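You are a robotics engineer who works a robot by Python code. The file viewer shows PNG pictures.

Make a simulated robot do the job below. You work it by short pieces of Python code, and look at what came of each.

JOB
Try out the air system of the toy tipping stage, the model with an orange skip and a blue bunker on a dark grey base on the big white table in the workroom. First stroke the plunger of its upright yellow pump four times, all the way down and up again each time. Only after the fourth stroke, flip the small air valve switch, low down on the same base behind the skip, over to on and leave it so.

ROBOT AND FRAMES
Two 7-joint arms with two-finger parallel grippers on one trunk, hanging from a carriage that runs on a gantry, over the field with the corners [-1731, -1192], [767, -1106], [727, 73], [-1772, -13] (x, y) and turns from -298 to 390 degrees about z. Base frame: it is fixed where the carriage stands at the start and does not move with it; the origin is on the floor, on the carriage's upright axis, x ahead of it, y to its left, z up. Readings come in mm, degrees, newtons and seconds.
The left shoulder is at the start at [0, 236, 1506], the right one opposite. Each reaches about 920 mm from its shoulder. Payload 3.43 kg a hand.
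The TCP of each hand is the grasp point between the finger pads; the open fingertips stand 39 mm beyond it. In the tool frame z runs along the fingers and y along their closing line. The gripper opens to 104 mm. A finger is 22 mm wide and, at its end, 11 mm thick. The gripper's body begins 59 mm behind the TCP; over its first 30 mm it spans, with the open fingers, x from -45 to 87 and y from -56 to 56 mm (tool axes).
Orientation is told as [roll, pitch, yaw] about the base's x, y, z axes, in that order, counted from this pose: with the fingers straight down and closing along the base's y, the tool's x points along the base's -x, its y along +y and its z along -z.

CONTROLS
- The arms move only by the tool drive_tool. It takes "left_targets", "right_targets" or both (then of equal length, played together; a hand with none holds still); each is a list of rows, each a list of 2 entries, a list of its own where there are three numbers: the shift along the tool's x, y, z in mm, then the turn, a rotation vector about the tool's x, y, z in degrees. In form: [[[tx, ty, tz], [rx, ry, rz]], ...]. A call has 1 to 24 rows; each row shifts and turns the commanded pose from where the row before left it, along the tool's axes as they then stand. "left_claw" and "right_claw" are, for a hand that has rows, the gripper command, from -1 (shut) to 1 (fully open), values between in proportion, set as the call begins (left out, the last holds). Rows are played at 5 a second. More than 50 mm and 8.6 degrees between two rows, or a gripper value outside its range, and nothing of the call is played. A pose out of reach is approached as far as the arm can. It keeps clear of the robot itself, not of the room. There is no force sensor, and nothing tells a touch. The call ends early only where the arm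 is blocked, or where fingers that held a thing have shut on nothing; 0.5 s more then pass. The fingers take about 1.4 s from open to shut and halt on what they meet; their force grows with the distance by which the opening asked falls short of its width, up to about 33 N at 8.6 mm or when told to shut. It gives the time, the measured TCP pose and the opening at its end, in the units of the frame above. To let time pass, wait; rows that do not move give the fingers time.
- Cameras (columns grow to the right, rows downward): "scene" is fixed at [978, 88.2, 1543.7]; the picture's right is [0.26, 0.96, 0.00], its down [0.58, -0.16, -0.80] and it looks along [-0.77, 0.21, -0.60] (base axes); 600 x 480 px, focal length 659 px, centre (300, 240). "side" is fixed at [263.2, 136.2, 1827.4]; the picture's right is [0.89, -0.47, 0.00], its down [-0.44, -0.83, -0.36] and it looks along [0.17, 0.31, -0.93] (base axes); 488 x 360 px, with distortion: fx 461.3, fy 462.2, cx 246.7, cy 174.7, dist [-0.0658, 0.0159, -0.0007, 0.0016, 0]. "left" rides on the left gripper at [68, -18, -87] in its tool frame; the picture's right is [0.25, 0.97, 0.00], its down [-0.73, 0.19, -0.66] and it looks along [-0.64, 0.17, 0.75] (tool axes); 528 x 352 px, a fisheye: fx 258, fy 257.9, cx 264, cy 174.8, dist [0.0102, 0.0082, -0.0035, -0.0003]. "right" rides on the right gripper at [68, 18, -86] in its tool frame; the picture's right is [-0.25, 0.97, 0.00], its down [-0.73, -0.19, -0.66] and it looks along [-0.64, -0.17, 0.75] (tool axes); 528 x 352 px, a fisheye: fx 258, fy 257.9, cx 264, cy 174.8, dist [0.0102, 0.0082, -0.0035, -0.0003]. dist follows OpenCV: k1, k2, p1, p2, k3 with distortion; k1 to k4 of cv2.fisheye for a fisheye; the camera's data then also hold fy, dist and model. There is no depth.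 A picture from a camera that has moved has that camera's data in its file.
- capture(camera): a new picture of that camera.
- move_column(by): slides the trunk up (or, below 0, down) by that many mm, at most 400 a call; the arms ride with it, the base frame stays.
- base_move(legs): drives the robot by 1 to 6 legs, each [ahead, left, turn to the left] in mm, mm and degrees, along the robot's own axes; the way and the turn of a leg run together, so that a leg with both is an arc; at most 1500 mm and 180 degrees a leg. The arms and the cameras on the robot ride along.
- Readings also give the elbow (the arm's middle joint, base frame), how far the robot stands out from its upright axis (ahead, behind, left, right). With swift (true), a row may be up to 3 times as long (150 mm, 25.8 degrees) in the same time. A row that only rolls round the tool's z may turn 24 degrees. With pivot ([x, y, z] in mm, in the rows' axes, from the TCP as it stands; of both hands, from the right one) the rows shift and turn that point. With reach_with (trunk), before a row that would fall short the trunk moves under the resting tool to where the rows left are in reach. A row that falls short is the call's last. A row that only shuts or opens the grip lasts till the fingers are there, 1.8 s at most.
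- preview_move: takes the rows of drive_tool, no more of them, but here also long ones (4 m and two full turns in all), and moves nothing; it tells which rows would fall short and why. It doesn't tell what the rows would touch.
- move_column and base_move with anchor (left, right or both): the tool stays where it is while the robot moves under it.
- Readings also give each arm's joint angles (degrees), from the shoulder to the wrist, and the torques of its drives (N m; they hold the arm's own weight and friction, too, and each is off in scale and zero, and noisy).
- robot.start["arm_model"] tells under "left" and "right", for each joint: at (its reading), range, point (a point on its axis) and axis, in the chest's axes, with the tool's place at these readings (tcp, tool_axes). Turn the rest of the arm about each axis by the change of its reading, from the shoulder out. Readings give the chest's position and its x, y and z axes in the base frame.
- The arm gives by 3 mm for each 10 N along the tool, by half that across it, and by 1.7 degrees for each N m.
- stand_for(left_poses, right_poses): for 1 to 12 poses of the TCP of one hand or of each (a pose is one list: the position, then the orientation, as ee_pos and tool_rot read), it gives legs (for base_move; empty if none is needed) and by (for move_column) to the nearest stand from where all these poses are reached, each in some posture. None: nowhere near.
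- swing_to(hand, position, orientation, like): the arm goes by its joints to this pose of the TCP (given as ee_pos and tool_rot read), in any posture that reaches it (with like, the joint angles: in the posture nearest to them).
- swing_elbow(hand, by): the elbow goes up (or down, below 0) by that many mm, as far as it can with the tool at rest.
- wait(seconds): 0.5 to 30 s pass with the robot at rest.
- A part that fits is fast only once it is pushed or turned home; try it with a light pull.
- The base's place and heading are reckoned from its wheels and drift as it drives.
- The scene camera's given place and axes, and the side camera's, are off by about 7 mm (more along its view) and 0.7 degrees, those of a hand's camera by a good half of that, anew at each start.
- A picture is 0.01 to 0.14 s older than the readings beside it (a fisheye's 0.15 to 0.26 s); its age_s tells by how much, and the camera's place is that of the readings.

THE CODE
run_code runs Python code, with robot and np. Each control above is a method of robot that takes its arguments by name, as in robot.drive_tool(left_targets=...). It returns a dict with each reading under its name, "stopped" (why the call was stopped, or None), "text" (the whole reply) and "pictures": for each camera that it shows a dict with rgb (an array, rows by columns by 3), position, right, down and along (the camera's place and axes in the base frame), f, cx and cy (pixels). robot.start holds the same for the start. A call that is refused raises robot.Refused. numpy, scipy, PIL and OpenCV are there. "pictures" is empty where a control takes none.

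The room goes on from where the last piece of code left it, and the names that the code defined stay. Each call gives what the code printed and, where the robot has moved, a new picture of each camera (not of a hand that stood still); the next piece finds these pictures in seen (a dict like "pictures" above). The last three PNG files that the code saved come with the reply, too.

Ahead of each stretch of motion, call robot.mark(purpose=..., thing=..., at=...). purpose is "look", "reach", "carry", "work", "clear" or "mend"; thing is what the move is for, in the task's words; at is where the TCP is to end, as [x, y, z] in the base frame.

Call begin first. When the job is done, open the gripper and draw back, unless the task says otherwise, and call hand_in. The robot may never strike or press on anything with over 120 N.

Request:
begin()

```text
The code runs in /workdir/runs/start0.
time: 0.0
left_ee_pos: [325.1, 348.0, 1239.3]
left_tool_rot: [0.1, 0.1, 0.0]
left_grip_width: 104.1
left_joint angles: [19.0, -56.0, 93.5, 80.6, 105.8, 163.9, 86.8]
left_joint torques: [1.49, 7.68, 16.5, 10.02, 0.07, 0.14, 0.2]
left_elbow: [-6.1, 234.2, 1309.8]
right_ee_pos: [403.6, 1.6, 1181.6]
right_tool_rot: [0.0, 0.1, 0.0]
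right_grip_width: 104.1
right_joint angles: [-30.5, -6.9, 49.6, 75.3, 105.8, 163.9, 136.4]
right_joint torques: [-0.98, 14.76, 16.66, 9.43, 0.1, 0.02, -0.04]
right_elbow: [101.9, -174.6, 1253.8]
trunk travel left (down, up): [-519.0, 121.0]
robot x, y, heading: [1.9, -0.6, -0.0]
stands out: [466.0, 213.0, 414.0, 333.0]
chest position: [-0.9, 0.2, 1505.4]
chest axes: [[1.0, 0.0, 0.0], [0.0, 1.0, 0.0], [0.0, 0.0, 1.0]]
at 0 s; pictures: scene, right, left, side
```

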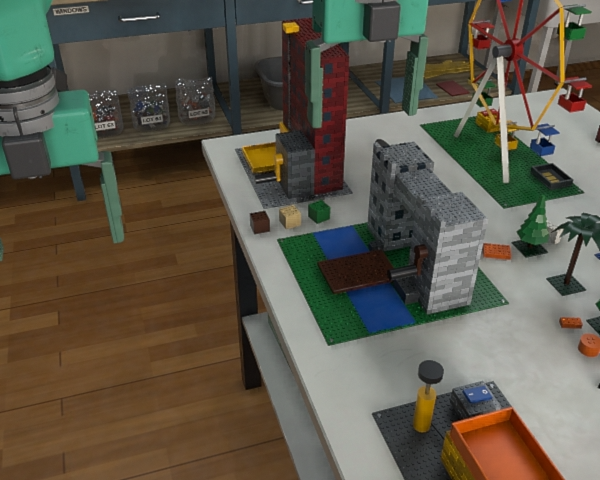

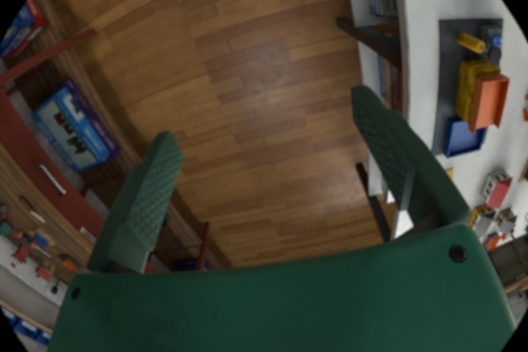

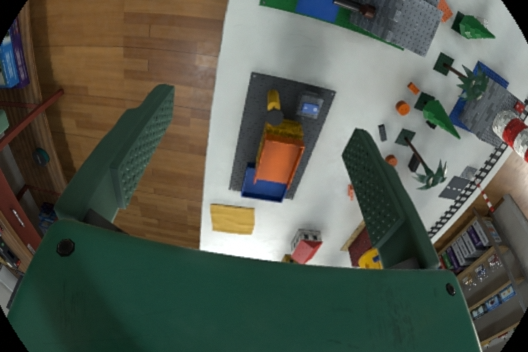

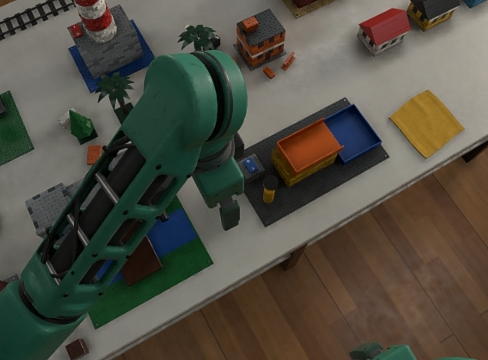

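```python
import cv2, json
from PIL import Image
S=robot.start
print(S.keys())
for k,p in S['pictures'].items():
    print(k,{a:(b if a!='rgb' else b.shape) for a,b in p.items()})
print(S['arm_model'])
def crop(p,box,sc,name):
    im=Image.fromarray(p['rgb']).crop(box)
    im=im.resize((im.width*sc,im.height*sc),Image.BICUBIC); im.save(name)
P=S['pictures']
crop(P['scene'],(360,340,580,480),5,'a.png')
crop(P['left'],(220,60,350,210),7,'b.png')
crop(P['side'],(225,90,400,235),6,'c.png')
```

```text
dict_keys(['stopped', 'text', 'time', 'left_ee_pos', 'left_tool_rot', 'left_grip_width', 'left_joint angles', 'left_joint torques', 'left_elbow', 'right_ee_pos', 'right_tool_rot', 'right_grip_width', 'right_joint angles', 'right_joint torques', 'right_elbow', 'trunk travel left (down, up)', 'robot x, y, heading', 'stands out', 'chest position', 'chest axes', 'pictures', 'arm_model'])
scene {'position': array([ 978. ,   88.2, 1543.7]), 'right': array([0.2648, 0.9643, 0.    ]), 'down': array([ 0.5756, -0.158 , -0.8023]), 'along': array([-0.7737,  0.2124, -0.5969]), 'f': 659.4, 'cx': 300.0, 'cy': 240.0, 'age_s': 0.08, 'rgb': (480, 600, 3)}
right {'position': array([ 333.6,   18.6, 1269.5]), 'right': array([0.2514, 0.9679, 0.0027]), 'down': array([ 0.7294, -0.1914,  0.6568]), 'along': array([ 0.6362, -0.1631, -0.7541]), 'f': 258.0, 'cx': 264.0, 'cy': 174.8, 'fy': 257.9, 'dist': array([ 0.0102,  0.0082, -0.0035, -0.0003]), 'model': 'fisheye', 'age_s': 0.23, 'rgb': (352, 528, 3)}
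left {'position': array([ 257.3,  329.1, 1325.9]), 'right': array([-0.2529,  0.9675,  0.0011]), 'down': array([0.7294, 0.1898, 0.6572]), 'along': array([ 0.6356,  0.167 , -0.7537]), 'f': 258.0, 'cx': 264.0, 'cy': 174.8, 'fy': 257.9, 'dist': array([ 0.0102,  0.0082, -0.0035, -0.0003]), 'model': 'fisheye', 'age_s': 0.206, 'rgb': (352, 528, 3)}
side {'position': array([ 263.2,  136.2, 1827.4]), 'right': array([ 0.885 , -0.4656,  0.    ]), 'down': array([-0.4352, -0.8272, -0.3554]), 'along': array([ 0.1655,  0.3146, -0.9347]), 'f': 461.3, 'cx': 246.7, 'cy': 174.7, 'fy': 462.2, 'dist': array([-0.0658,  0.0159, -0.0007,  0.0016,  0.    ]), 'model': 'radial', 'age_s': 0.106, 'rgb': (360, 488, 3)}
{'left': {'at': [19.0, -56.05, 93.54, 80.56, 105.82, 163.86, 86.83], 'range': [[-107.0, 107.0], [-66.0, 124.0], [-26.0, 95.0], [2.0, 147.0], [-164.0, 164.0], [-164.0, 164.0], [-172.0, 172.0]], 'point': [[0.0, 235.9, 102.8], [0.0, 235.9, 0.0], [-126.8, 192.2, -90.3], [-5.6, 234.0, -195.8], [111.6, 274.3, -172.2], [325.3, 347.9, -51.8], [325.3, 347.9, -121.8]], 'axis': [[0.0, 0.0, 1.0], [0.3255, -0.9455, 0.0], [0.3255, -0.9455, 0.0], [0.3255, -0.9455, 0.0], [-0.8345, -0.2873, -0.4703], [-0.8647, -0.048, 0.5], [-0.0002, 0.0, 1.0]], 'slides': [False, False, False, False, False, False, False], 'tcp': [325.4, 347.9, -266.3], 'tool_axes': [[-1.0, 0.0, -0.0002], [0.0, 1.0, 0.0], [0.0002, 0.0, -1.0]]}, 'right': {'at': [-30.52, -6.89, 49.61, 75.34, 105.83, 163.87, 136.36], 'range': [[-107.0, 107.0], [-66.0, 124.0], [-26.0, 95.0], [2.0, 147.0], [-164.0, 164.0], [-164.0, 164.0], [-172.0, 172.0]], 'point': [[0.0, -235.9, 102.8], [0.0, -235.9, 0.0], [-16.7, -245.8, -160.5], [101.5, -176.0, -253.9], [208.3, -113.1, -230.3], [403.0, 1.7, -109.8], [403.0, 1.7, -179.8]], 'axis': [[0.0, 0.0, -1.0], [0.5079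, -0.8614, 0.0], [0.5079, -0.8614, 0.0], [0.5079, -0.8614, 0.0], [0.7602, 0.4482, 0.4704], [0.5978, 0.6267, -0.4999], [0.0002, 0.0003, -1.0]], 'slides': [False, False, False, False, False, False, False], 'tcp': [403.0, 1.8, -324.3], 'tool_axes': [[-1.0, 0.0001, -0.0002], [0.0001, 1.0, 0.0003], [0.0002, 0.0003, -1.0]]}}
at 0 s; pictures: a.png, b.png, c.png
```

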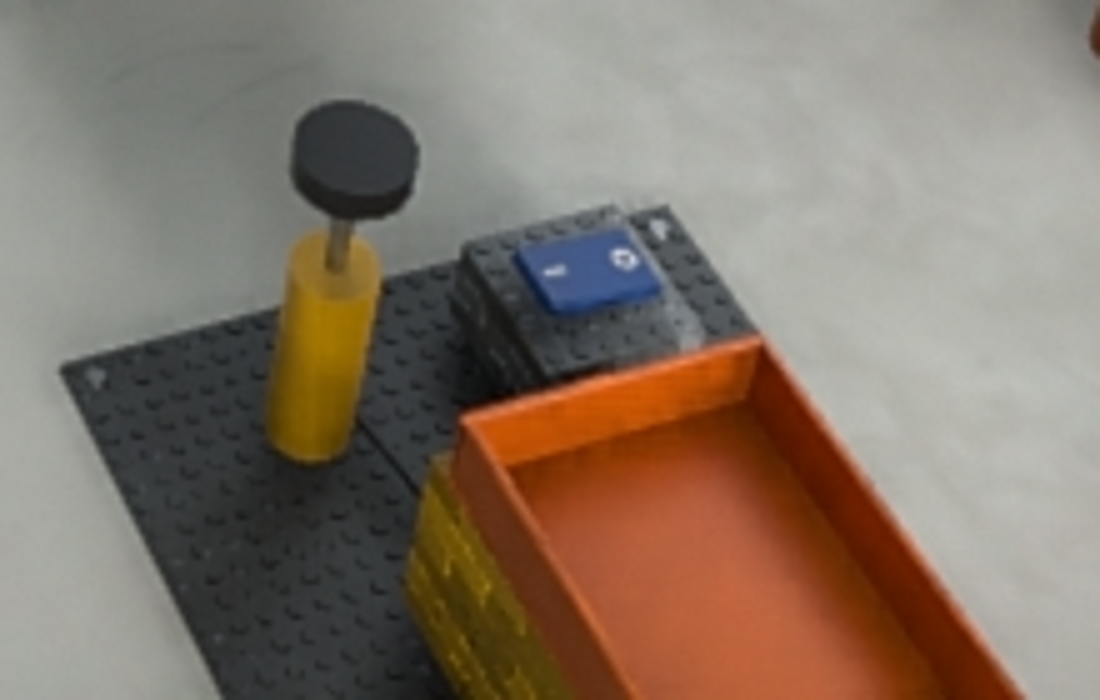

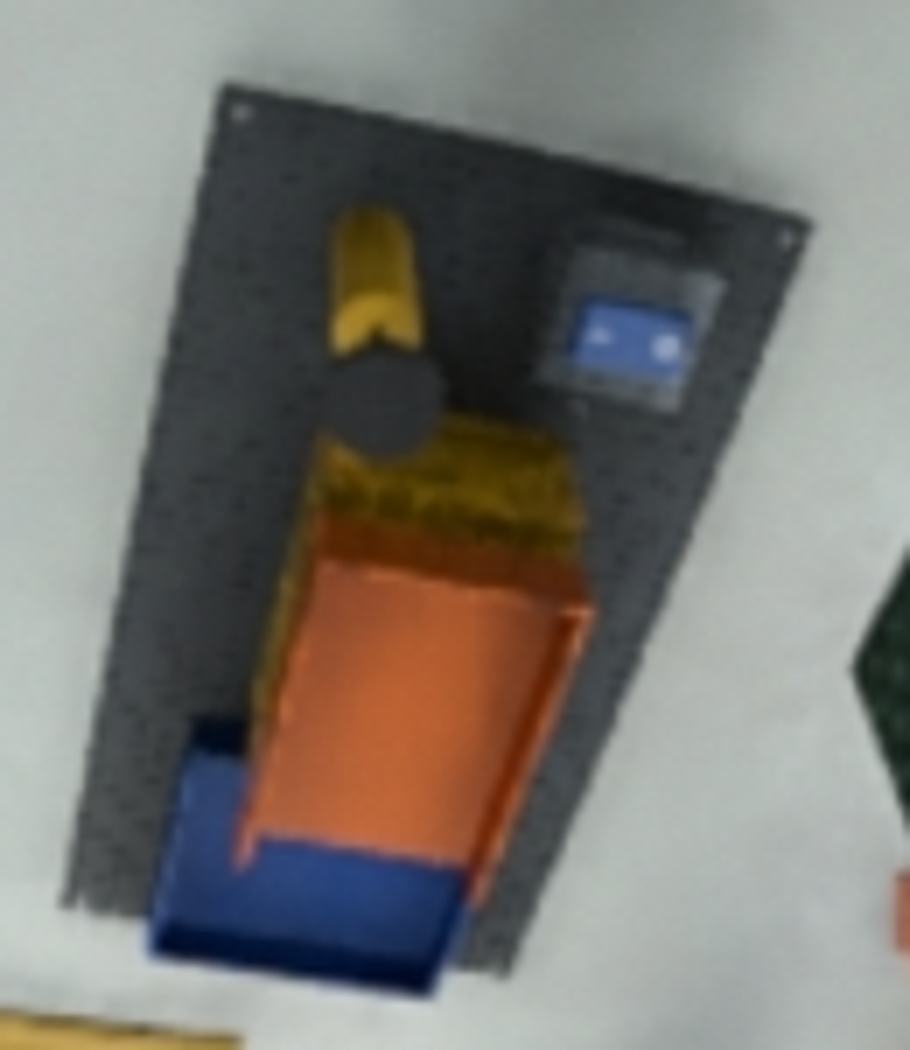

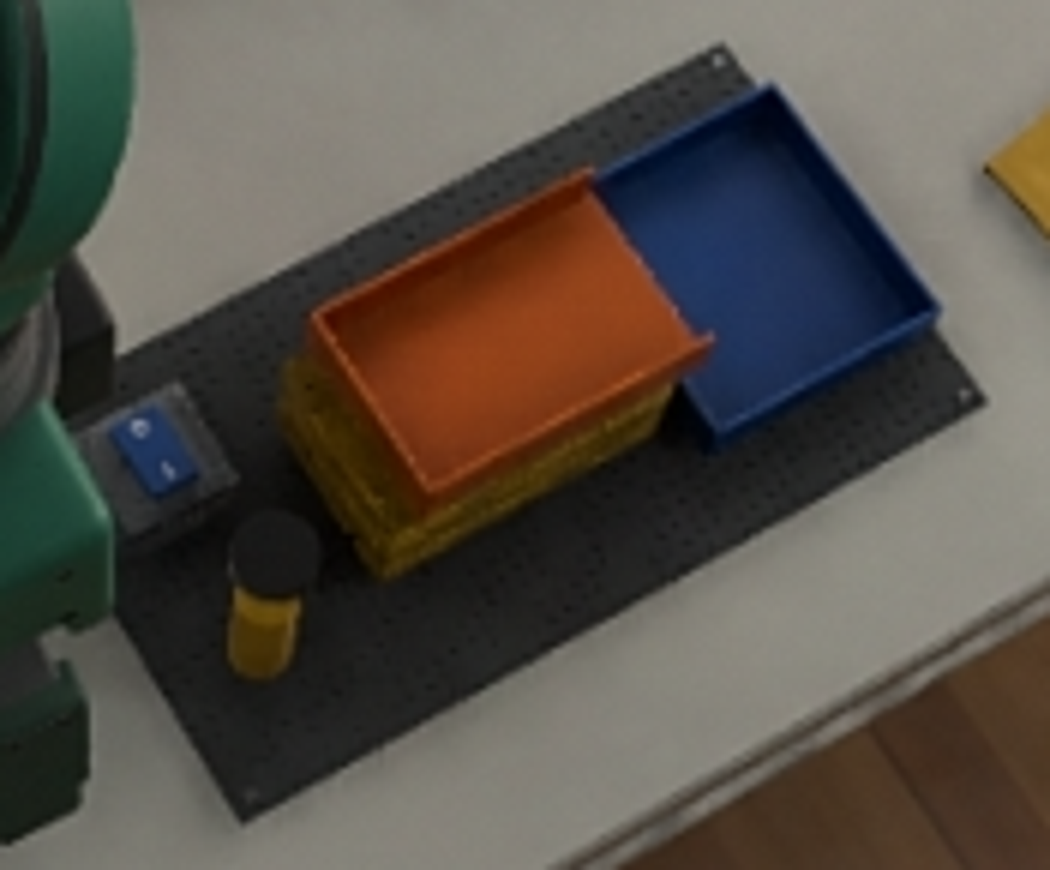

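```python
from scipy.optimize import least_squares
from scipy.spatial.transform import Rotation as Rot
def Rc(p):
    R=np.array([p['right'],p['down'],p['along']]); u,s,v=np.linalg.svd(R); return u@v
def Kof(p): return np.array([[p['f'],0,p['cx']],[0,p.get('fy',p['f']),p['cy']],[0,0,1.]])
def proj(p,X,d=None):
    X=np.atleast_2d(np.array(X,float)); R=Rc(p); c=np.array(p['position'],float)
    if d is not None:
        c=c+R.T@d[:3]; R=Rot.from_rotvec(np.radians(d[3:6])).as_matrix()@R
    Y=(X-c)@R.T
    m=p.get('model')
    if m=='fisheye':
        r=np.hypot(Y[:,0],Y[:,1]); th=np.arctan2(r,Y[:,2]); k=p['dist']
        td=th*(1+k[0]*th**2+k[1]*th**4+k[2]*th**6+k[3]*th**8)
        uv=np.c_[p['f']*td*Y[:,0]/r+p['cx'],p['fy']*td*Y[:,1]/r+p['cy']]
    else:
        uv=cv2.projectPoints(Y,np.zeros(3),np.zeros(3),Kof(p),np.array(p.get('dist',np.zeros(5)),float))[0][:,0]
    return uv
def tri(obs,x0=(500,350,850)):
    f=lambda X: np.concatenate([proj(p,X)[0]-np.array(uv) for p,uv in obs])
    r=least_squares(f,x0); return r.x.round(1), r.fun.round(1)
crop(P['right'],(425,5,528,170),7,'d.png')
A=lambda x,y:(360+x/5,340+y/5)
B=lambda x,y:(220+x/7,60+y/7)
C=lambda x,y:(225+x/6,90+y/6)
pts={
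'cap':dict(scene=A(355,148),left=B(386,406),side=C(274,549)),
'I':dict(scene=A(554,271),left=B(599,335),side=C(168,471)),
'O':dict(scene=A(624,259),left=B(667,347),side=C(140,429)),
'c0':dict(scene=A(60,368),left=B(222,83),side=C(243,824)),
'c1':dict(scene=A(668,205),left=B(815,219)),
'c2':dict(left=B(60,908),side=C(988,403)),
'c3':dict(left=B(511,978),side=C(723,41)),
's0':dict(scene=A(463,416),left=B(320,555),side=C(430,495)),
's1':dict(scene=A(761,338),left=B(592,606),side=C(313,317)),
'cyltop':dict(scene=A(335,266),left=B(377,328)),
}
for k,o in pts.items(): print(k,*tri([(P[c],uv) for c,uv in o.items()]))
```

```text
cap [466.6 404.1 909.8] [ 1.7 -0.8 -0.6 -2.   2.2  0.8]
I [462.9 473.5 836.2] [ 1.  -0.6  0.  -1.9  2.2  0.3]
O [462.  495.6 833.3] [ 0.9 -0.6 -0.1 -1.9  2.1  0.1]
c0 [428.3 346.3 795.1] [ 1.5 -0.5 -0.7 -2.3  2.2  0.3]
c1 [422.7 536.7 799.1] [ 0.6 -0.2 -0.8 -0.6]
c2 [768.3 359.2 811.9] [-0.5 -0.4 -0.1 -0.6]
c3 [760.9 547.6 813.4] [-0.2 -0.1 -0.1 -0.2]
s0 [532.7 404.9 883.6] [ 0.9 -0.5 -0.1 -1.5  1.8  0.3]
s1 [529.8 488.1 882.5] [ 0.8 -0.6 -0.3 -1.6  1.6  0.1]
cyltop [468.3 402.3 865.9] [ 0.9 -0.2 -1.2 -0.8]
at 0 s; pictures: d.png
```

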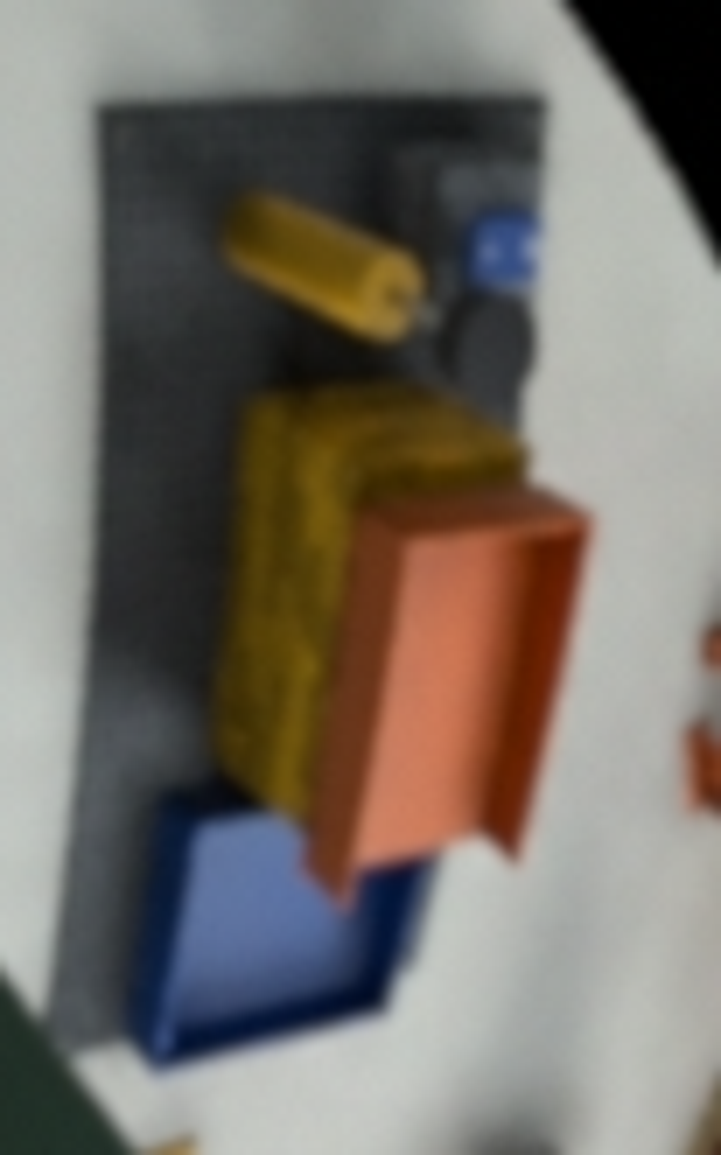

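```python
D=lambda x,y:(425+x/7,5+y/7)
pts['cap']['right']=D(495,347)
pts['I']['right']=D(492,252)
pts['O']['right']=D(531,248)
pts['c0']['right']=D(98,103)
pts['c1']['right']=D(546,97)
pts['s0']['right']=D(403,541)
pts['s1']['right']=D(595,517)
pts['cyltop']['right']=D(392,295)
pts['s2']=dict(left=B(243,868),side=C(712,338),right=D(347,908))
pts['s3']=dict(left=B(481,902),side=C(590,168),right=D(521,860))
pts['b2']=dict(left=B(148,955),side=C(941,311),right=D(158,1066))
pts['b3']=dict(left=B(436,995),side=C(772,85),right=D(387,1008))
names=list(pts); cams=['scene','side','left','right']
def ba(pts,P,cams,flat=[('c0','c1','c2','c3'),('s0','s1','s2','s3'),('b2','b3')]):
    names=list(pts)
    X0=np.array([tri([(P[c],uv) for c,uv in pts[k].items()])[0] for k in names])
    def f(x):
        d=x[:6*len(cams)].reshape(-1,6); X=x[6*len(cams):].reshape(-1,3); r=[]
        for i,k in enumerate(names):
            for c,uv in pts[k].items():
                r+=list((proj(P[c],X[i],d[cams.index(c)])[0]-uv)/0.35)
        for i,c in enumerate(cams):
            s=1 if c in('scene','side') else 0.55
            r+=list(d[i]/(s*np.array([4,4,7,.4,.4,.4])))
        for g in flat:
            z=np.array([X[names.index(k),2] for k in g]); r+=list((z-z.mean())/0.5)
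        r+=list((X[names.index('cap'),:2]-X[names.index('cyltop'),:2])/0.3)
        return np.array(r)
    r=least_squares(f,np.r_[np.zeros(6*len(cams)),X0.ravel()])
    cov=np.linalg.inv(r.jac.T@r.jac); sd=np.sqrt(np.diag(cov))
    return r.x[:6*len(cams)].reshape(-1,6),dict(zip(names,r.x[6*len(cams):].reshape(-1,3))),sd[6*len(cams):].reshape(-1,3),r
d,X,sd,r=ba(pts,P,cams)
print(d.round(2),r.cost)
for (k,v),s in zip(X.items(),sd): print(k,v.round(1),s.round(1))
crop(P['scene'],(405,352,455,440),12,'a.png')
crop(P['scene'],(445,372,510,420),16,'b.png')
```

```text
[[ 1.73  2.05  1.27 -0.02 -0.27 -0.11]
 [ 2.26  1.95 -0.29 -0.24 -0.2   0.22]
 [ 0.19  0.11 -1.4  -0.11 -0.03 -0.16]
 [ 0.12 -0.18 -1.84  0.11  0.04  0.15]] 16.457895033528935
cap [469.7 406.6 907.8] [2.5 2.6 4.1]
I [466.2 476.6 834.7] [2.6 3.1 4.8]
O [465.4 498.7 831.6] [2.7 3.2 4.8]
c0 [431. 349. 794.] [2.5 2.5 5.2]
c1 [423.8 542.4 794.2] [2.6 3.7 5.2]
c2 [785.  362.2 794.1] [4.6 2.8 5.2]
c3 [778.4 556.4 794.1] [4.7 4.  5.2]
s0 [536.2 407.3 882.2] [2.8 2.6 4.2]
s1 [533.6 490.7 881.8] [2.8 3.1 4.2]
cyltop [469.7 406.6 862.8] [2.5 2.6 4.4]
s2 [663.2 413.5 882.2] [3.5 2.8 4.3]
s3 [658.7 496.3 882. ] [3.6 3.2 4.3]
b2 [778.2 400.  817.9] [4.6 3.  5.2]
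b3 [773.5 519.3 817.7] [4.6 3.7 5.2]
at 0 s; pictures: a.png, b.png
```

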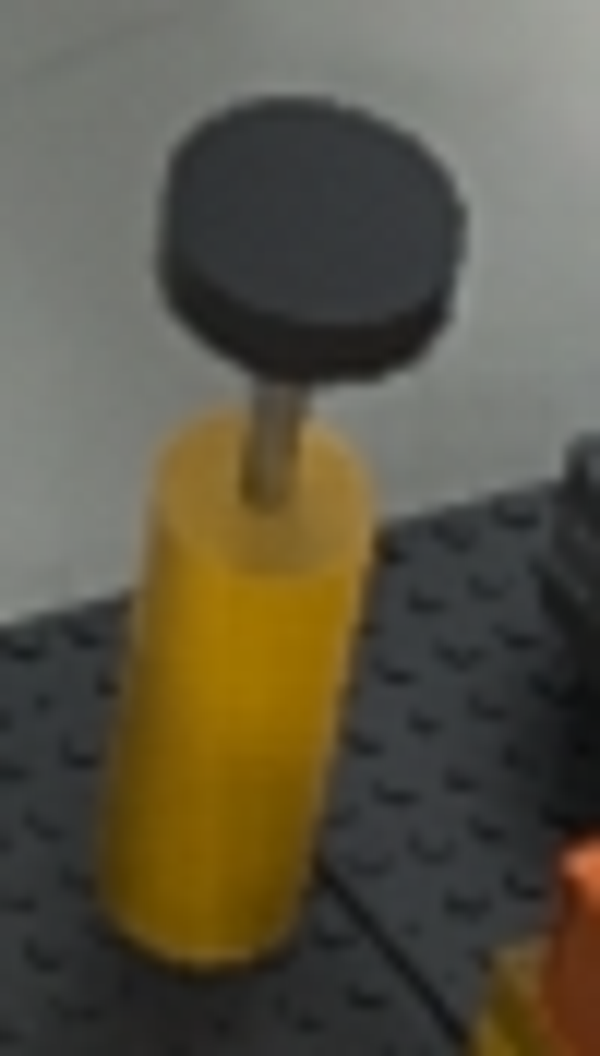

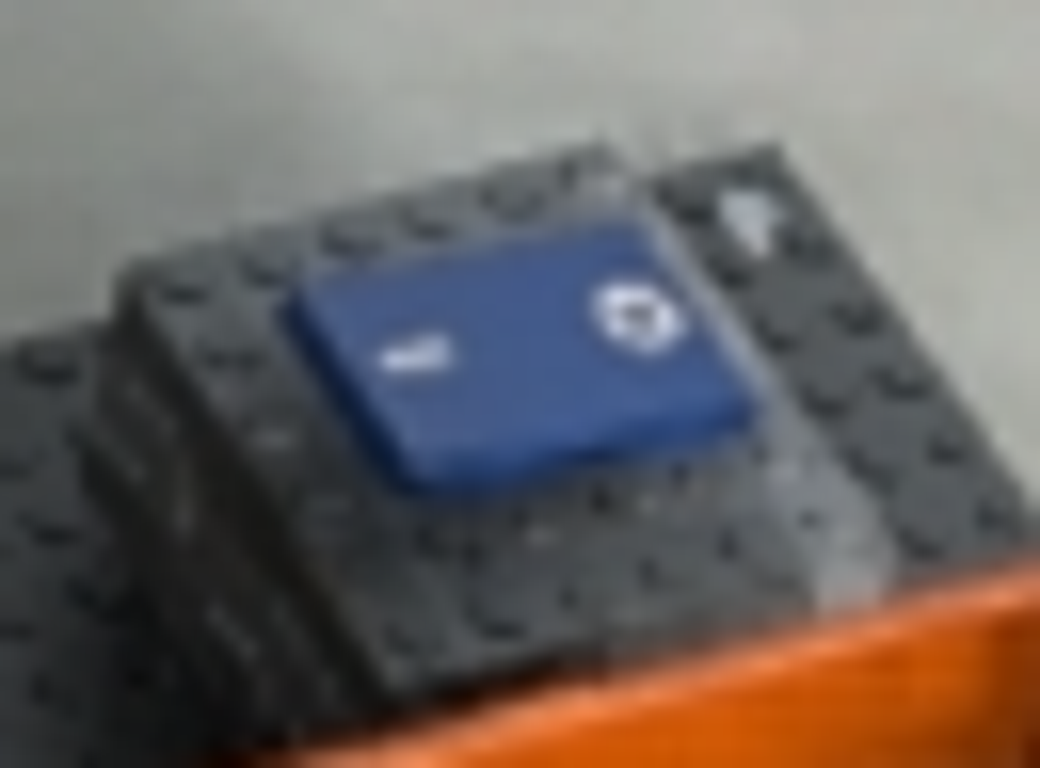

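```python
from PIL import ImageDraw
def circ(c,r,n=48):
    t=np.linspace(0,2*np.pi,n); return np.c_[c[0]+r*np.cos(t),c[1]+r*np.sin(t),np.full(n,c[2])]
def over(p,box,sc,name,polys,dd=None,gain=1.0):
    im=Image.fromarray(np.clip(p['rgb']*gain,0,255).astype(np.uint8)).crop(box); im=im.resize((im.width*sc,im.height*sc),Image.BICUBIC)
    dr=ImageDraw.Draw(im)
    for q in polys:
        uv=(proj(p,q,dd)-np.array(box[:2]))*sc
        if len(uv)==1: dr.ellipse([*(uv[0]-3),*(uv[0]+3)],outline='red')
        else: dr.line([tuple(u) for u in uv],fill='red',width=1)
    im.save(name)
cap=X['cap']
over(P['scene'],(405,352,455,440),12,'a.png',[circ(cap,16),circ(cap-[0,0,10],16),circ(X['cyltop'],12),circ([cap[0],cap[1],794],12)],d[0])
def Rtool(rpy): return Rot.from_euler('xyz',rpy,degrees=True).as_matrix()@np.diag([-1.,1,-1])
R0=Rtool([0,0,0])
def rows_for(start,wps,R=R0):
    out=[];cur=np.array(start,float)
    for w in wps:
        w=np.array(w,float); out.append([list(map(float,R.T@(w-cur))),[0,0,0]]); cur=w
    return out
p0=np.array(S['left_ee_pos'])
pv=robot.preview_move(left_targets=rows_for(p0,[[470,407,985],[470,407,905],[470,407,965],[466,472,960],[466,472,865],[440,460,1050]]))
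print(pv['text'])
# castle corners
def ray_z(p,uv,z,dd=None):
    return least_squares(lambda x: proj(p,[x[0],x[1],z],dd)[0]-uv,[400,400]).x.round(0)
print('castle foot',ray_z(P['scene'],(428,313),794,d[0]),ray_z(P['scene'],(470,305),794,d[0]))
```

```text
every row is in reach
castle foot [263. 511.] [263. 587.]
at 0 s; pictures: scene, side, a.png
```

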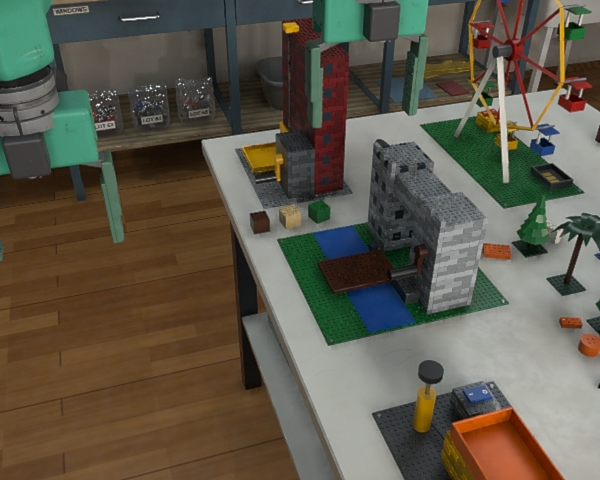

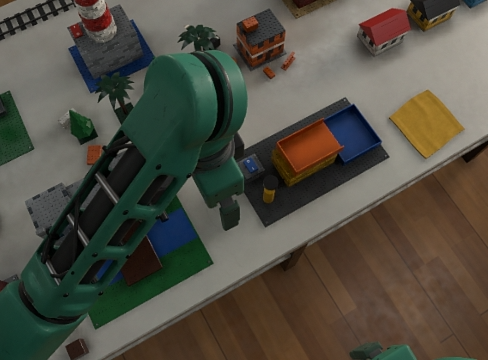

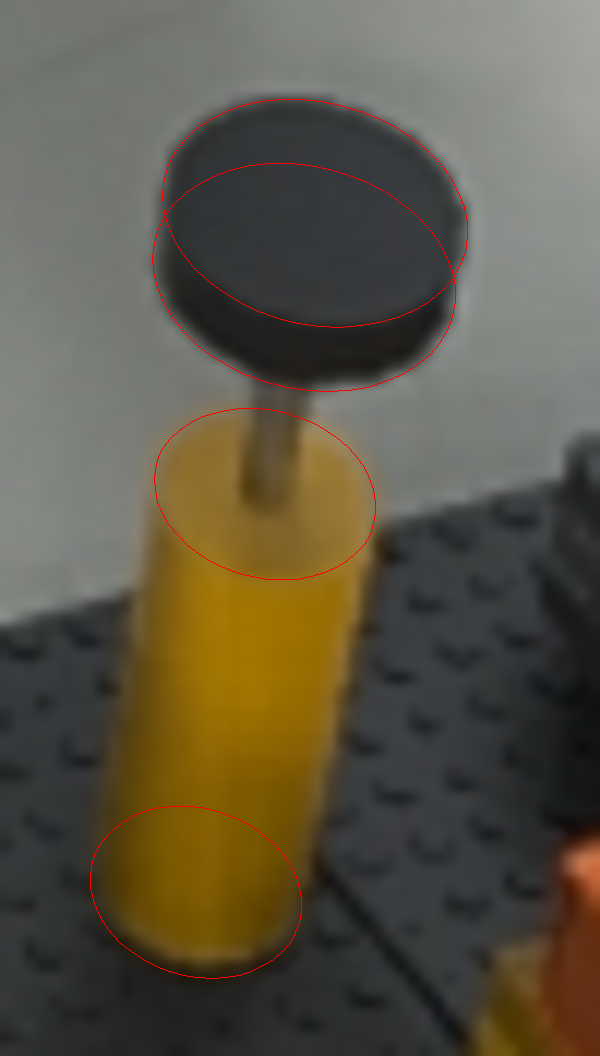

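```python
def ease(a,b,n):
    a=np.array(a,float);b=np.array(b,float)
    return [a+(b-a)*(0.5-0.5*np.cos(np.pi*(i+1)/n)) for i in range(n)]
cmd=p0.copy()
log=[]
def go(wps,claw=None):
    global cmd
    kw={} if claw is None else dict(left_claw=claw)
    r=robot.drive_tool(left_targets=rows_for(cmd,wps),**kw)
    cmd=np.array(wps[-1],float)
    print('t',r['time'],'stopped',r['stopped'],'cmd',cmd.round(1),'meas',r['left_ee_pos'],r['left_tool_rot'],'w',r['left_grip_width'],'tq',r['left_joint torques'],'chest',r['chest position'])
    log.append((cmd.copy(),r)); return r
T=[469.7,406.6,972]
robot.mark(purpose='reach',thing='plunger of the yellow pump',at=T)
r1=go(ease(cmd,T,10),claw=-1)
print(r1['text'])
```

```text
t 2.5 stopped None cmd [469.7 406.6 972. ] meas [472.5, 409.1, 973.4] [0.0, 0.1, 0.0] w 0.1 tq [1.53, 16.5, 17.18, 11.05, 0.13, 0.1, 0.25] chest [0.5, -0.1, 1503.0]
time: 2.5
left_ee_pos: [472.5, 409.1, 973.4]
left_tool_rot: [0.0, 0.1, 0.0]
left_grip_width: 0.1
left_joint angles: [20.1, 0.8, 35.0, 53.0, 145.6, 108.0, 125.3]
left_joint torques: [1.53, 16.5, 17.18, 11.05, 0.13, 0.1, 0.25]
left_elbow: [116.3, 278.3, 1229.9]
right_ee_pos: [403.6, 1.5, 1181.5]
right_tool_rot: [0.0, 0.1, 0.0]
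right_grip_width: 104.1
right_joint angles: [-30.5, -7.8, 51.9, 73.8, 106.3, 163.3, 136.9]
right_joint torques: [-0.74, 15.22, 16.99, 9.1, 0.09, 0.09, -0.06]
right_elbow: [99.7, -175.8, 1253.7]
left joints allow a turn about the tool's z of: [300.0, -40.0]
trunk travel left (down, up): [-519.0, 121.0]
robot x, y, heading: [1.9, -0.6, -0.0]
stands out: [535.0, 109.0, 470.0, 333.0]
chest position: [0.5, -0.1, 1503.0]
chest axes: [[1.0, 0.0, 0.0], [0.0, 1.0, 0.0], [0.0, 0.0, 1.0]]
at 2 s; pictures: scene, left, side
```

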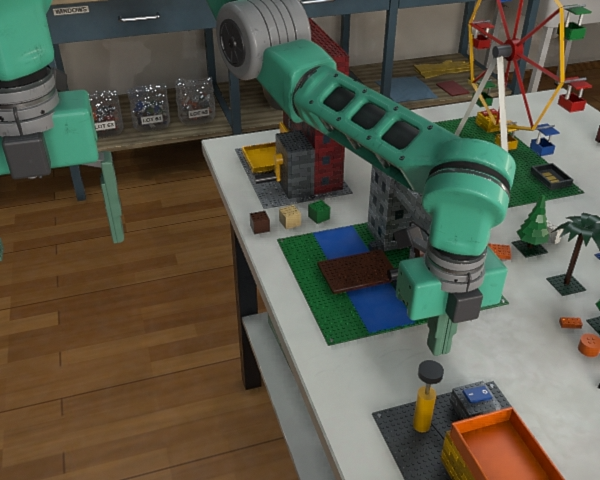

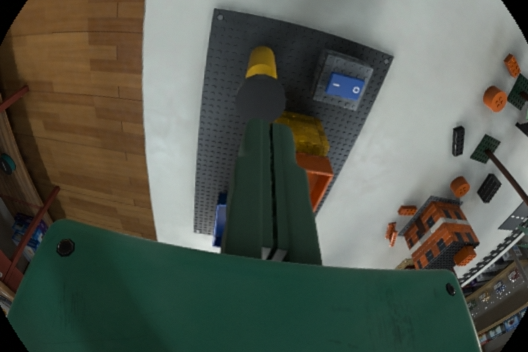

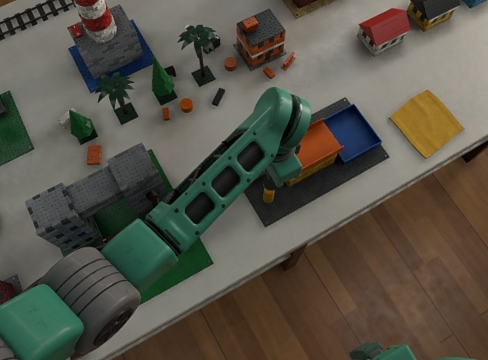

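```python
c=robot.capture(camera='left'); print(c['text'])
L1=c['pictures']['left']; S1=robot.capture(camera='scene')['pictures']['scene']
print({a:b for a,b in L1.items() if a!='rgb'})
tcp=np.array(r1['left_ee_pos'])
def tipbox(tcp,hx=11,hy=11,dz=39):
    return np.array([[tcp[0]+a*hx,tcp[1]+b*hy,tcp[2]-dz] for a,b in [(-1,-1),(1,-1),(1,1),(-1,1),(-1,-1)]])
over(L1,(200,0,410,150),5,'a.png',[circ(cap,16),circ(X['cyltop'],12),tipbox(tcp),[X['I']],[X['O']],[X['c0']],[X['c1']],[X['s1']]],d[2],1.5)
over(S1,(405,310,475,400),11,'b.png',[circ(cap,16),tipbox(tcp)],d[0])
over(L1,(305,45,385,120),12,'c.png',[],d[2],1.4)
```

```text
taken
{'position': array([ 405.2,  389.3, 1060. ]), 'right': array([-0.2534,  0.9674, -0.0029]), 'down': array([0.7292, 0.193 , 0.6565]), 'along': array([ 0.6357,  0.1642, -0.7543]), 'f': 258.0, 'cx': 264.0, 'cy': 174.8, 'fy': 257.9, 'dist': array([ 0.0102,  0.0082, -0.0035, -0.0003]), 'model': 'fisheye', 'age_s': 0.2}
at 2 s; pictures: a.png, b.png, c.png
```

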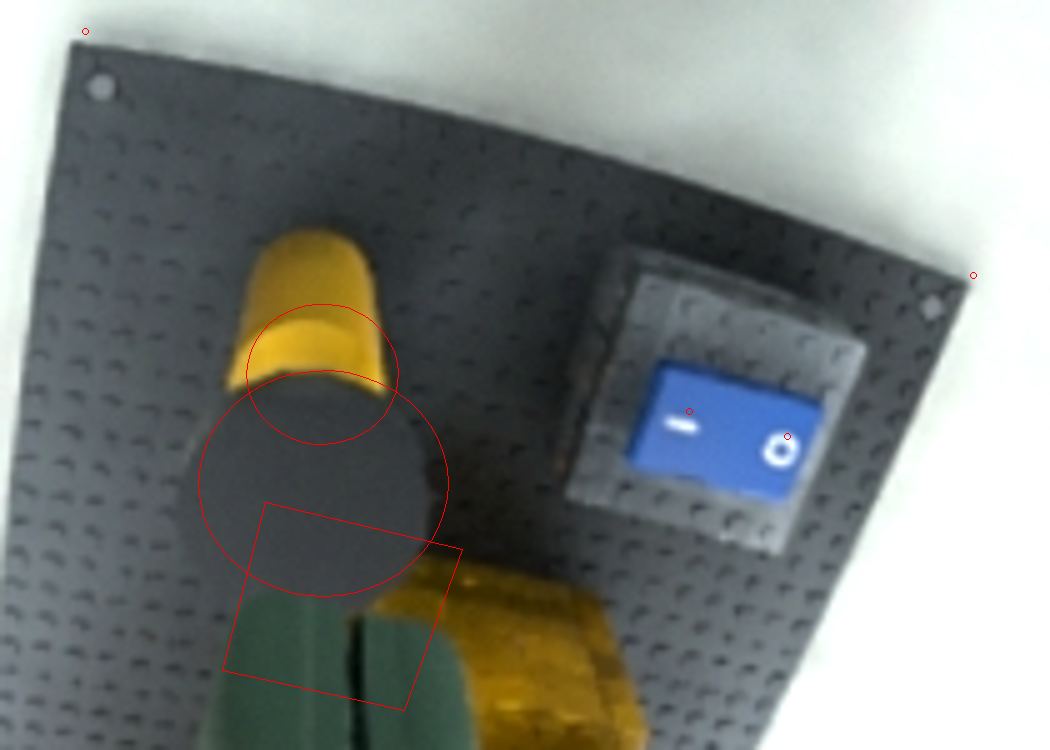

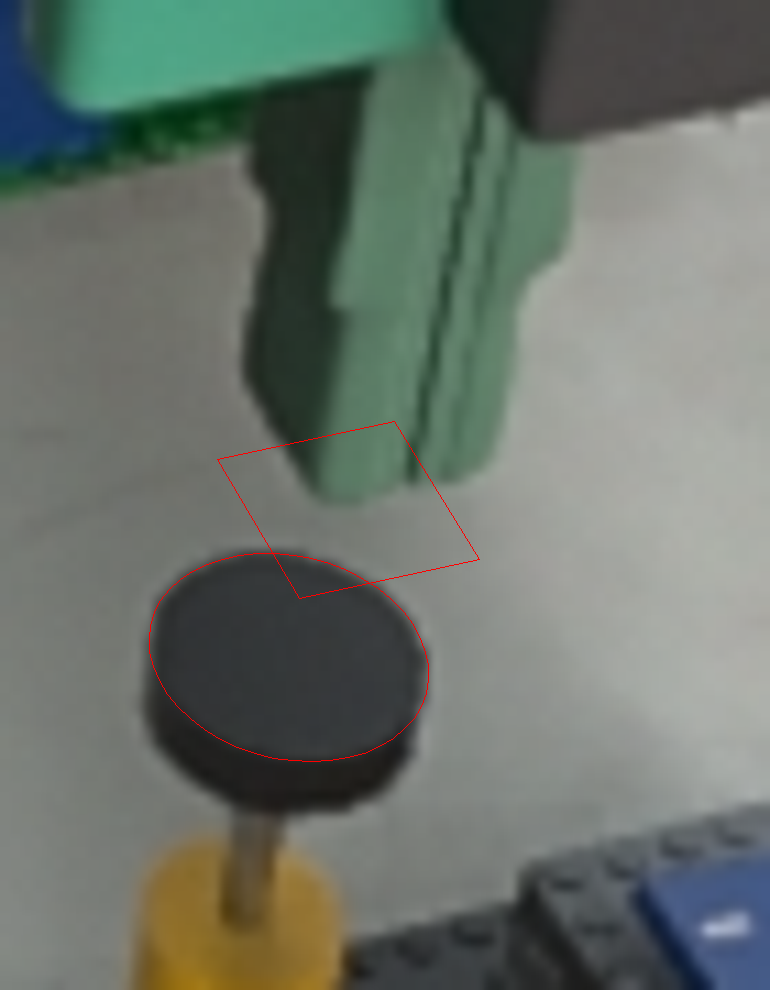

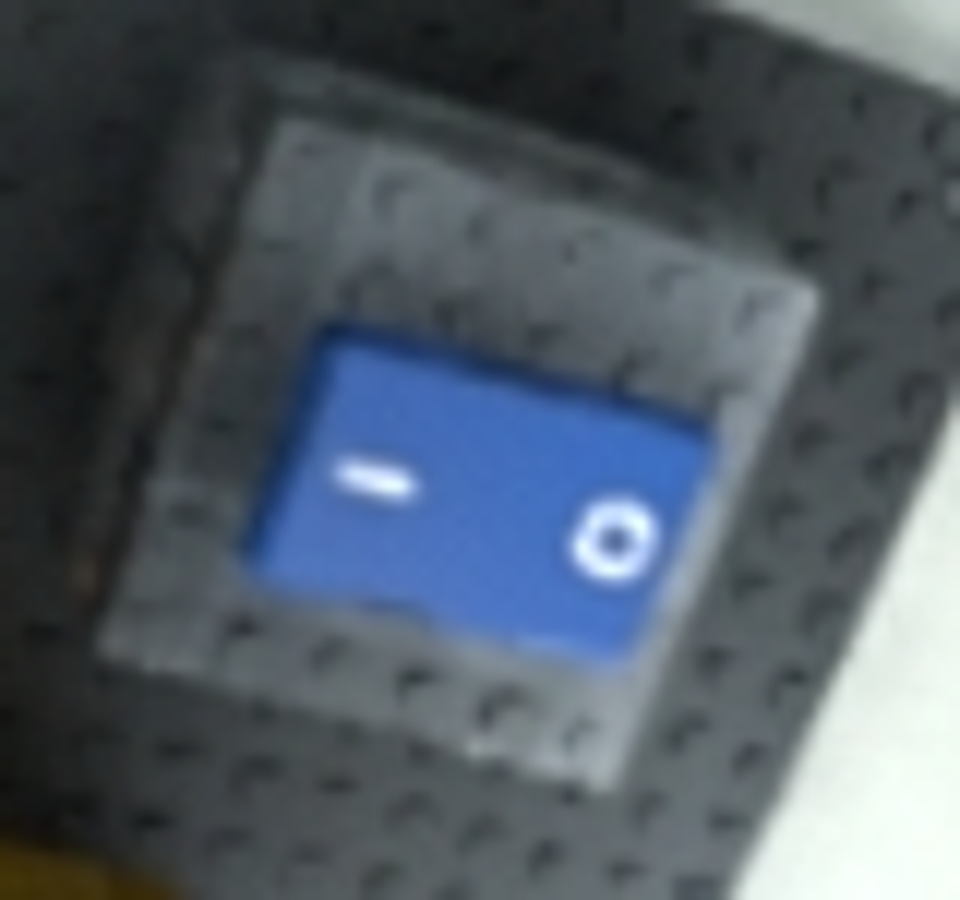

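```python
E=lambda x,y:(200+x/5,y/5)
F=lambda x,y:(305+x/12,45+y/12)
G=lambda x,y:(445+x/16,372+y/16)
PP=dict(P); PP['L1']=L1
pts['cap']['L1']=E(305,492)
pts['I']['L1']=F(376,478); pts['O']['L1']=F(614,540)
pts['I']['scene']=G(418,355); pts['O']['scene']=G(638,318)
pts['c0']['L1']=E(71,42); pts['c1']['L1']=E(970,283)
pts['r0']=dict(L1=F(333,340),scene=G(296,290))
pts['r1']=dict(L1=F(718,432),scene=G(638,213))
pts['r2']=dict(L1=F(628,668),scene=G(757,400))
pts['r3']=dict(L1=F(263,578),scene=G(420,475))
pts['k0']=dict(L1=F(277,117),scene=G(128,265))
pts['k1']=dict(L1=F(822,287),scene=G(603,140))
pts['k3']=dict(L1=F(97,655),scene=G(400,700))
pts['w0']=dict(L1=E(101,87),scene=A(96,377),left=B(240,111),side=C(252,795))
pts['w1']=dict(L1=E(931,307),scene=A(659,228),left=B(788,236))
def ba2():
    names=list(pts); cs=['scene','side','left','right']
    X0=np.array([tri([(PP[c],uv) for c,uv in pts[k].items()])[0] for k in names])
    def f(x):
        d=x[:24].reshape(-1,6); n=x[24:36].reshape(2,6); tip=x[36:39]; a=x[39]; Xs=x[40:].reshape(-1,3); r=[]
        dd=dict(scene=d[0],side=d[1],left=d[2]+n[0],right=d[3],L1=d[2]+n[1])
        for i,k in enumerate(names):
            for c,uv in pts[k].items():
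                r+=list((proj(PP[c],Xs[i],dd[c])[0]-uv)/0.4)
        for i,c in enumerate(cs):
            s=1 if c in('scene','side') else 0.55
            r+=list(d[i]/(s*np.array([4,4,7,.45,.45,.45])))
        r+=list((n/np.array([.8,.8,.8,.1,.1,.1])).ravel())
        for g in [('c0','c1','c2','c3'),('s0','s1','s2','s3'),('b2','b3'),('k0','k1','k3')]:
            z=np.array([Xs[names.index(k),2] for k in g]); r+=list((z-z.mean())/0.5)
        r+=list((Xs[names.index('cap'),:2]-Xs[names.index('cyltop'),:2])/0.3)
        r+=list((tip-(tcp-[0,0,39]))/1.0); r.append((a-4)/2)
        r+=list((proj(L1,tip-[a,0,0],dd['L1'])[0]-E(356,610))/1.0)
        r+=list((proj(S1,tip+[a,0,0],dd['scene'])[0]-(405+410/11,310+492/11))/0.6)
        return np.array(r)
    r=least_squares(f,np.r_[np.zeros(36),tcp-[0,0,39],4,X0.ravel()])
    return r.x,dict(zip(names,r.x[40:].reshape(-1,3))),r
x,X2,r=ba2()
print(x[:36].reshape(-1,6).round(2),x[36:40].round(1),r.cost,r.fun[-8:].round(1))
for k,v in X2.items(): print(k,v.round(1))
dS=x[:6]; dL=x[12:18]+x[30:36]
over(L1,(200,0,410,150),5,'a.png',[circ(X2['cap'],16),circ(X2['cyltop'],12),tipbox(x[36:39],x[39],11,0),[X2['I']],[X2['O']],[X2['c0']],[X2['c1']]],dL,1.5)
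over(P['left'],(40,70,200,240),5,'b.png',[],None,2)
over(P['left'],(320,115,460,280),5,'c.png',[],None,2)
```

```text
[[-1.73  3.78  2.12  0.17 -0.25  0.11]
 [ 2.13  2.37  2.58 -0.08 -0.36  0.25]
 [ 0.06 -2.1   2.23 -0.2   0.23  0.06]
 [-1.45 -1.06  1.12  0.19  0.13  0.18]
 [-0.26  0.49 -0.05  0.09  0.02 -0.04]
 [ 0.27 -0.76  0.15 -0.13  0.01  0.05]] [472.8 409.7 935.3   4.1] 30.840599503734918 [ 0.3  0.6  0.9  0.1  0.9  0.2 -1.7  0.9]
cap [470.5 403.5 904.1]
I [467.8 473.4 831.9]
O [467.  495.4 829. ]
c0 [432.9 345.4 791.1]
c1 [425.2 538.8 791.3]
c2 [786.4 358.6 791.2]
c3 [779.5 552.4 791.2]
s0 [537.5 404.1 879.2]
s1 [534.6 487.3 879. ]
cyltop [470.7 403.4 859.6]
s2 [664.3 410.3 879.2]
s3 [659.7 492.9 879.1]
b2 [779.3 396.5 815.2]
b3 [774.4 515.4 815. ]
r0 [458.6 466.4 831.6]
r1 [456.  500.8 828. ]
r2 [477.5 501.5 828.6]
r3 [479.  468.3 831. ]
k0 [445.  458.9 821.6]
k1 [442.6 506.7 821.4]
k3 [493.1 460.8 821.3]
w0 [440.6 353.2 793.4]
w1 [433.5 531.3 793.1]
at 2 s; pictures: a.png, b.png, c.png
```

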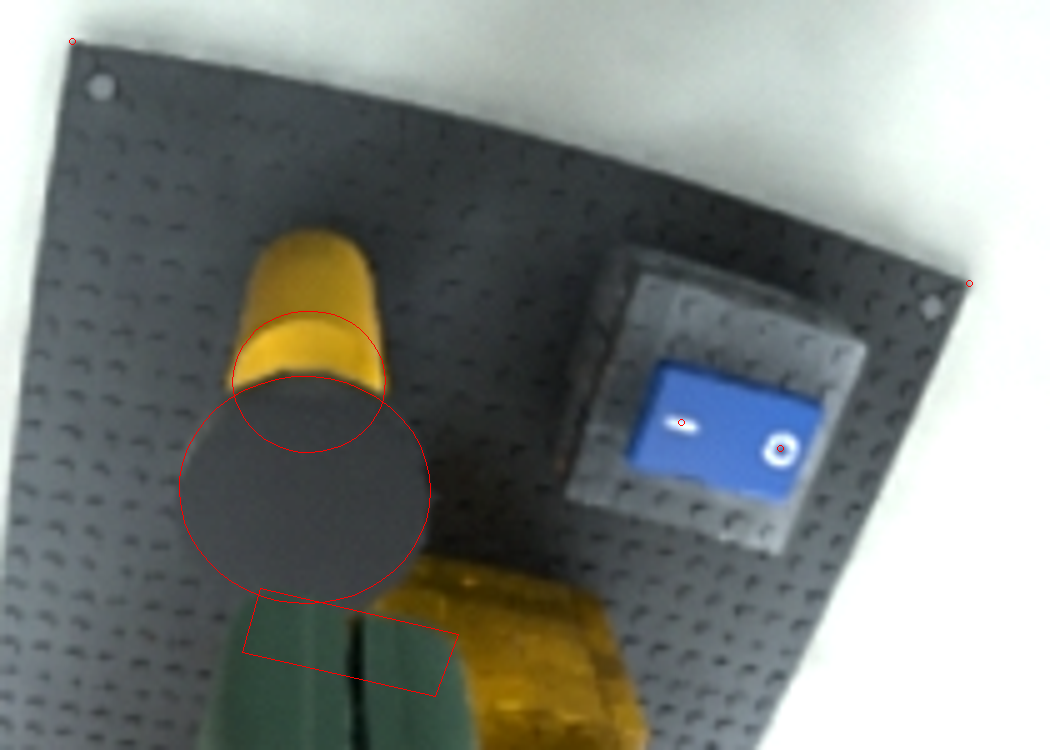

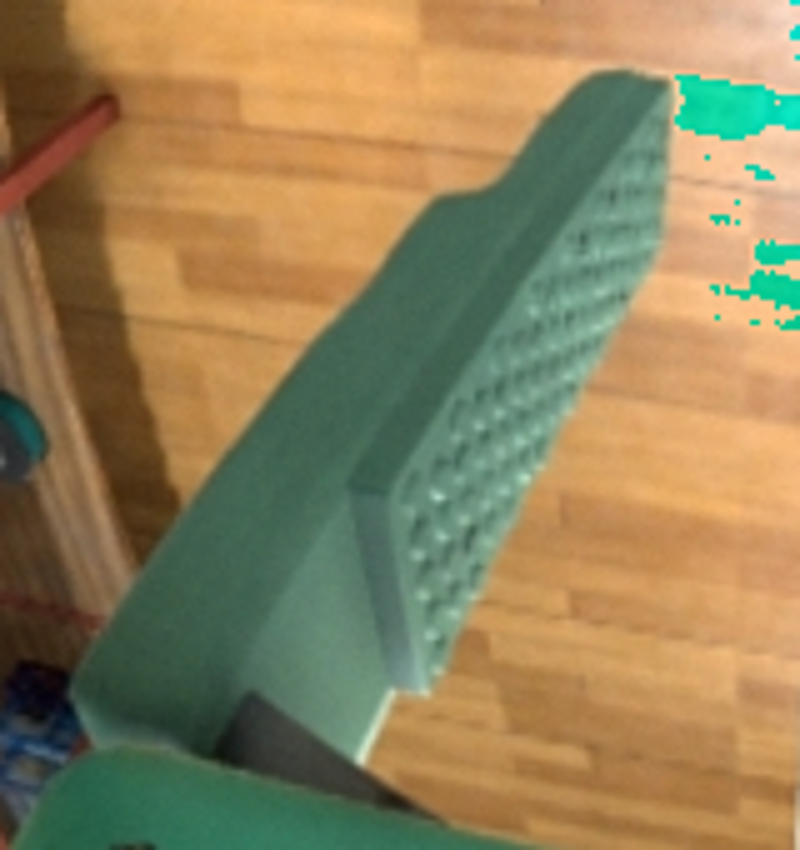

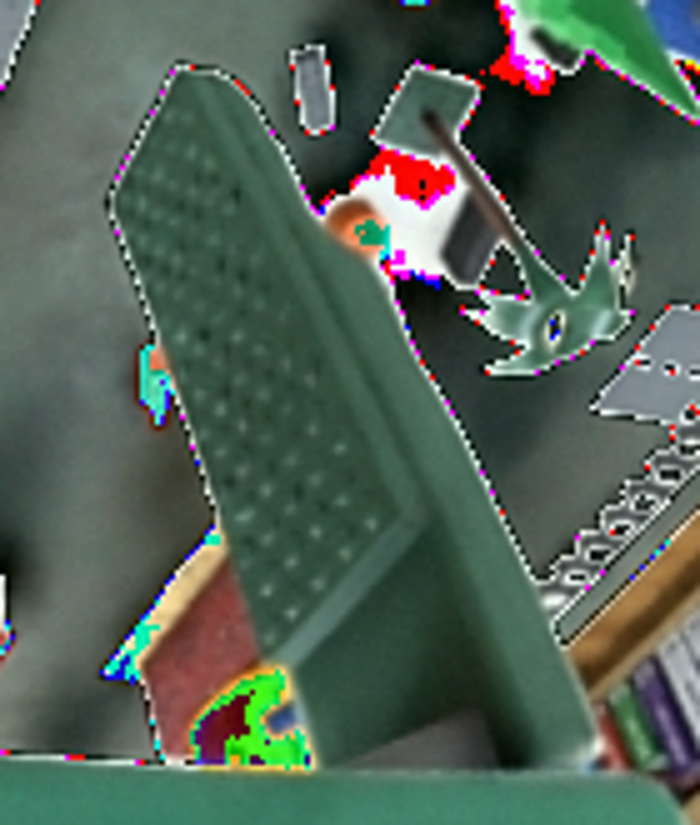

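```python
for dd in (None,x[12:18]):
  for uv,yy in [((355.6,128.2),52),((342,155),52),((174.4,86),-52),((172.8,121),-52),((320+405/5,115+512/5),52),((320+265/5,115+655/5),52),((40+388/5,70+490/5),-52),((40+425/5,70+690/5),-52)]:
    s=least_squares(lambda q: proj(P['left'],p0+Rtool(S['left_tool_rot'])@np.array([q[0],yy,q[1]]),dd)[0]-uv,[0,30]).x
    print(np.round(uv),yy,s.round(1))
  print()
crop(P['scene'],(295,20,440,135),7,'a.png')
crop(P['scene'],(80,140,140,255),8,'b.png')
```

```text
[356. 128.] 52 [ 9.9 40. ]
[342 155] 52 [-10.3  39.4]
[174.  86.] -52 [11.3 36.4]
[173. 121.] -52 [-11.7  38.8]
[401. 217.] 52 [ 11.  -28.6]
[373. 246.] 52 [-10.3 -27.8]
[118. 168.] -52 [ 11.1 -30. ]
[125. 208.] -52 [ -8.9 -29.9]

[356. 128.] 52 [ 9.6 44.6]
[342 155] 52 [-10.7  44.2]
[174.  86.] -52 [12.8 37.2]
[173. 121.] -52 [-9.6 39.4]
[401. 217.] 52 [ 10.9 -24.8]
[373. 246.] 52 [-10.6 -23.9]
[118. 168.] -52 [ 12.  -27.5]
[125. 208.] -52 [ -7.7 -27.4]
at 2 s; pictures: a.png, b.png
```

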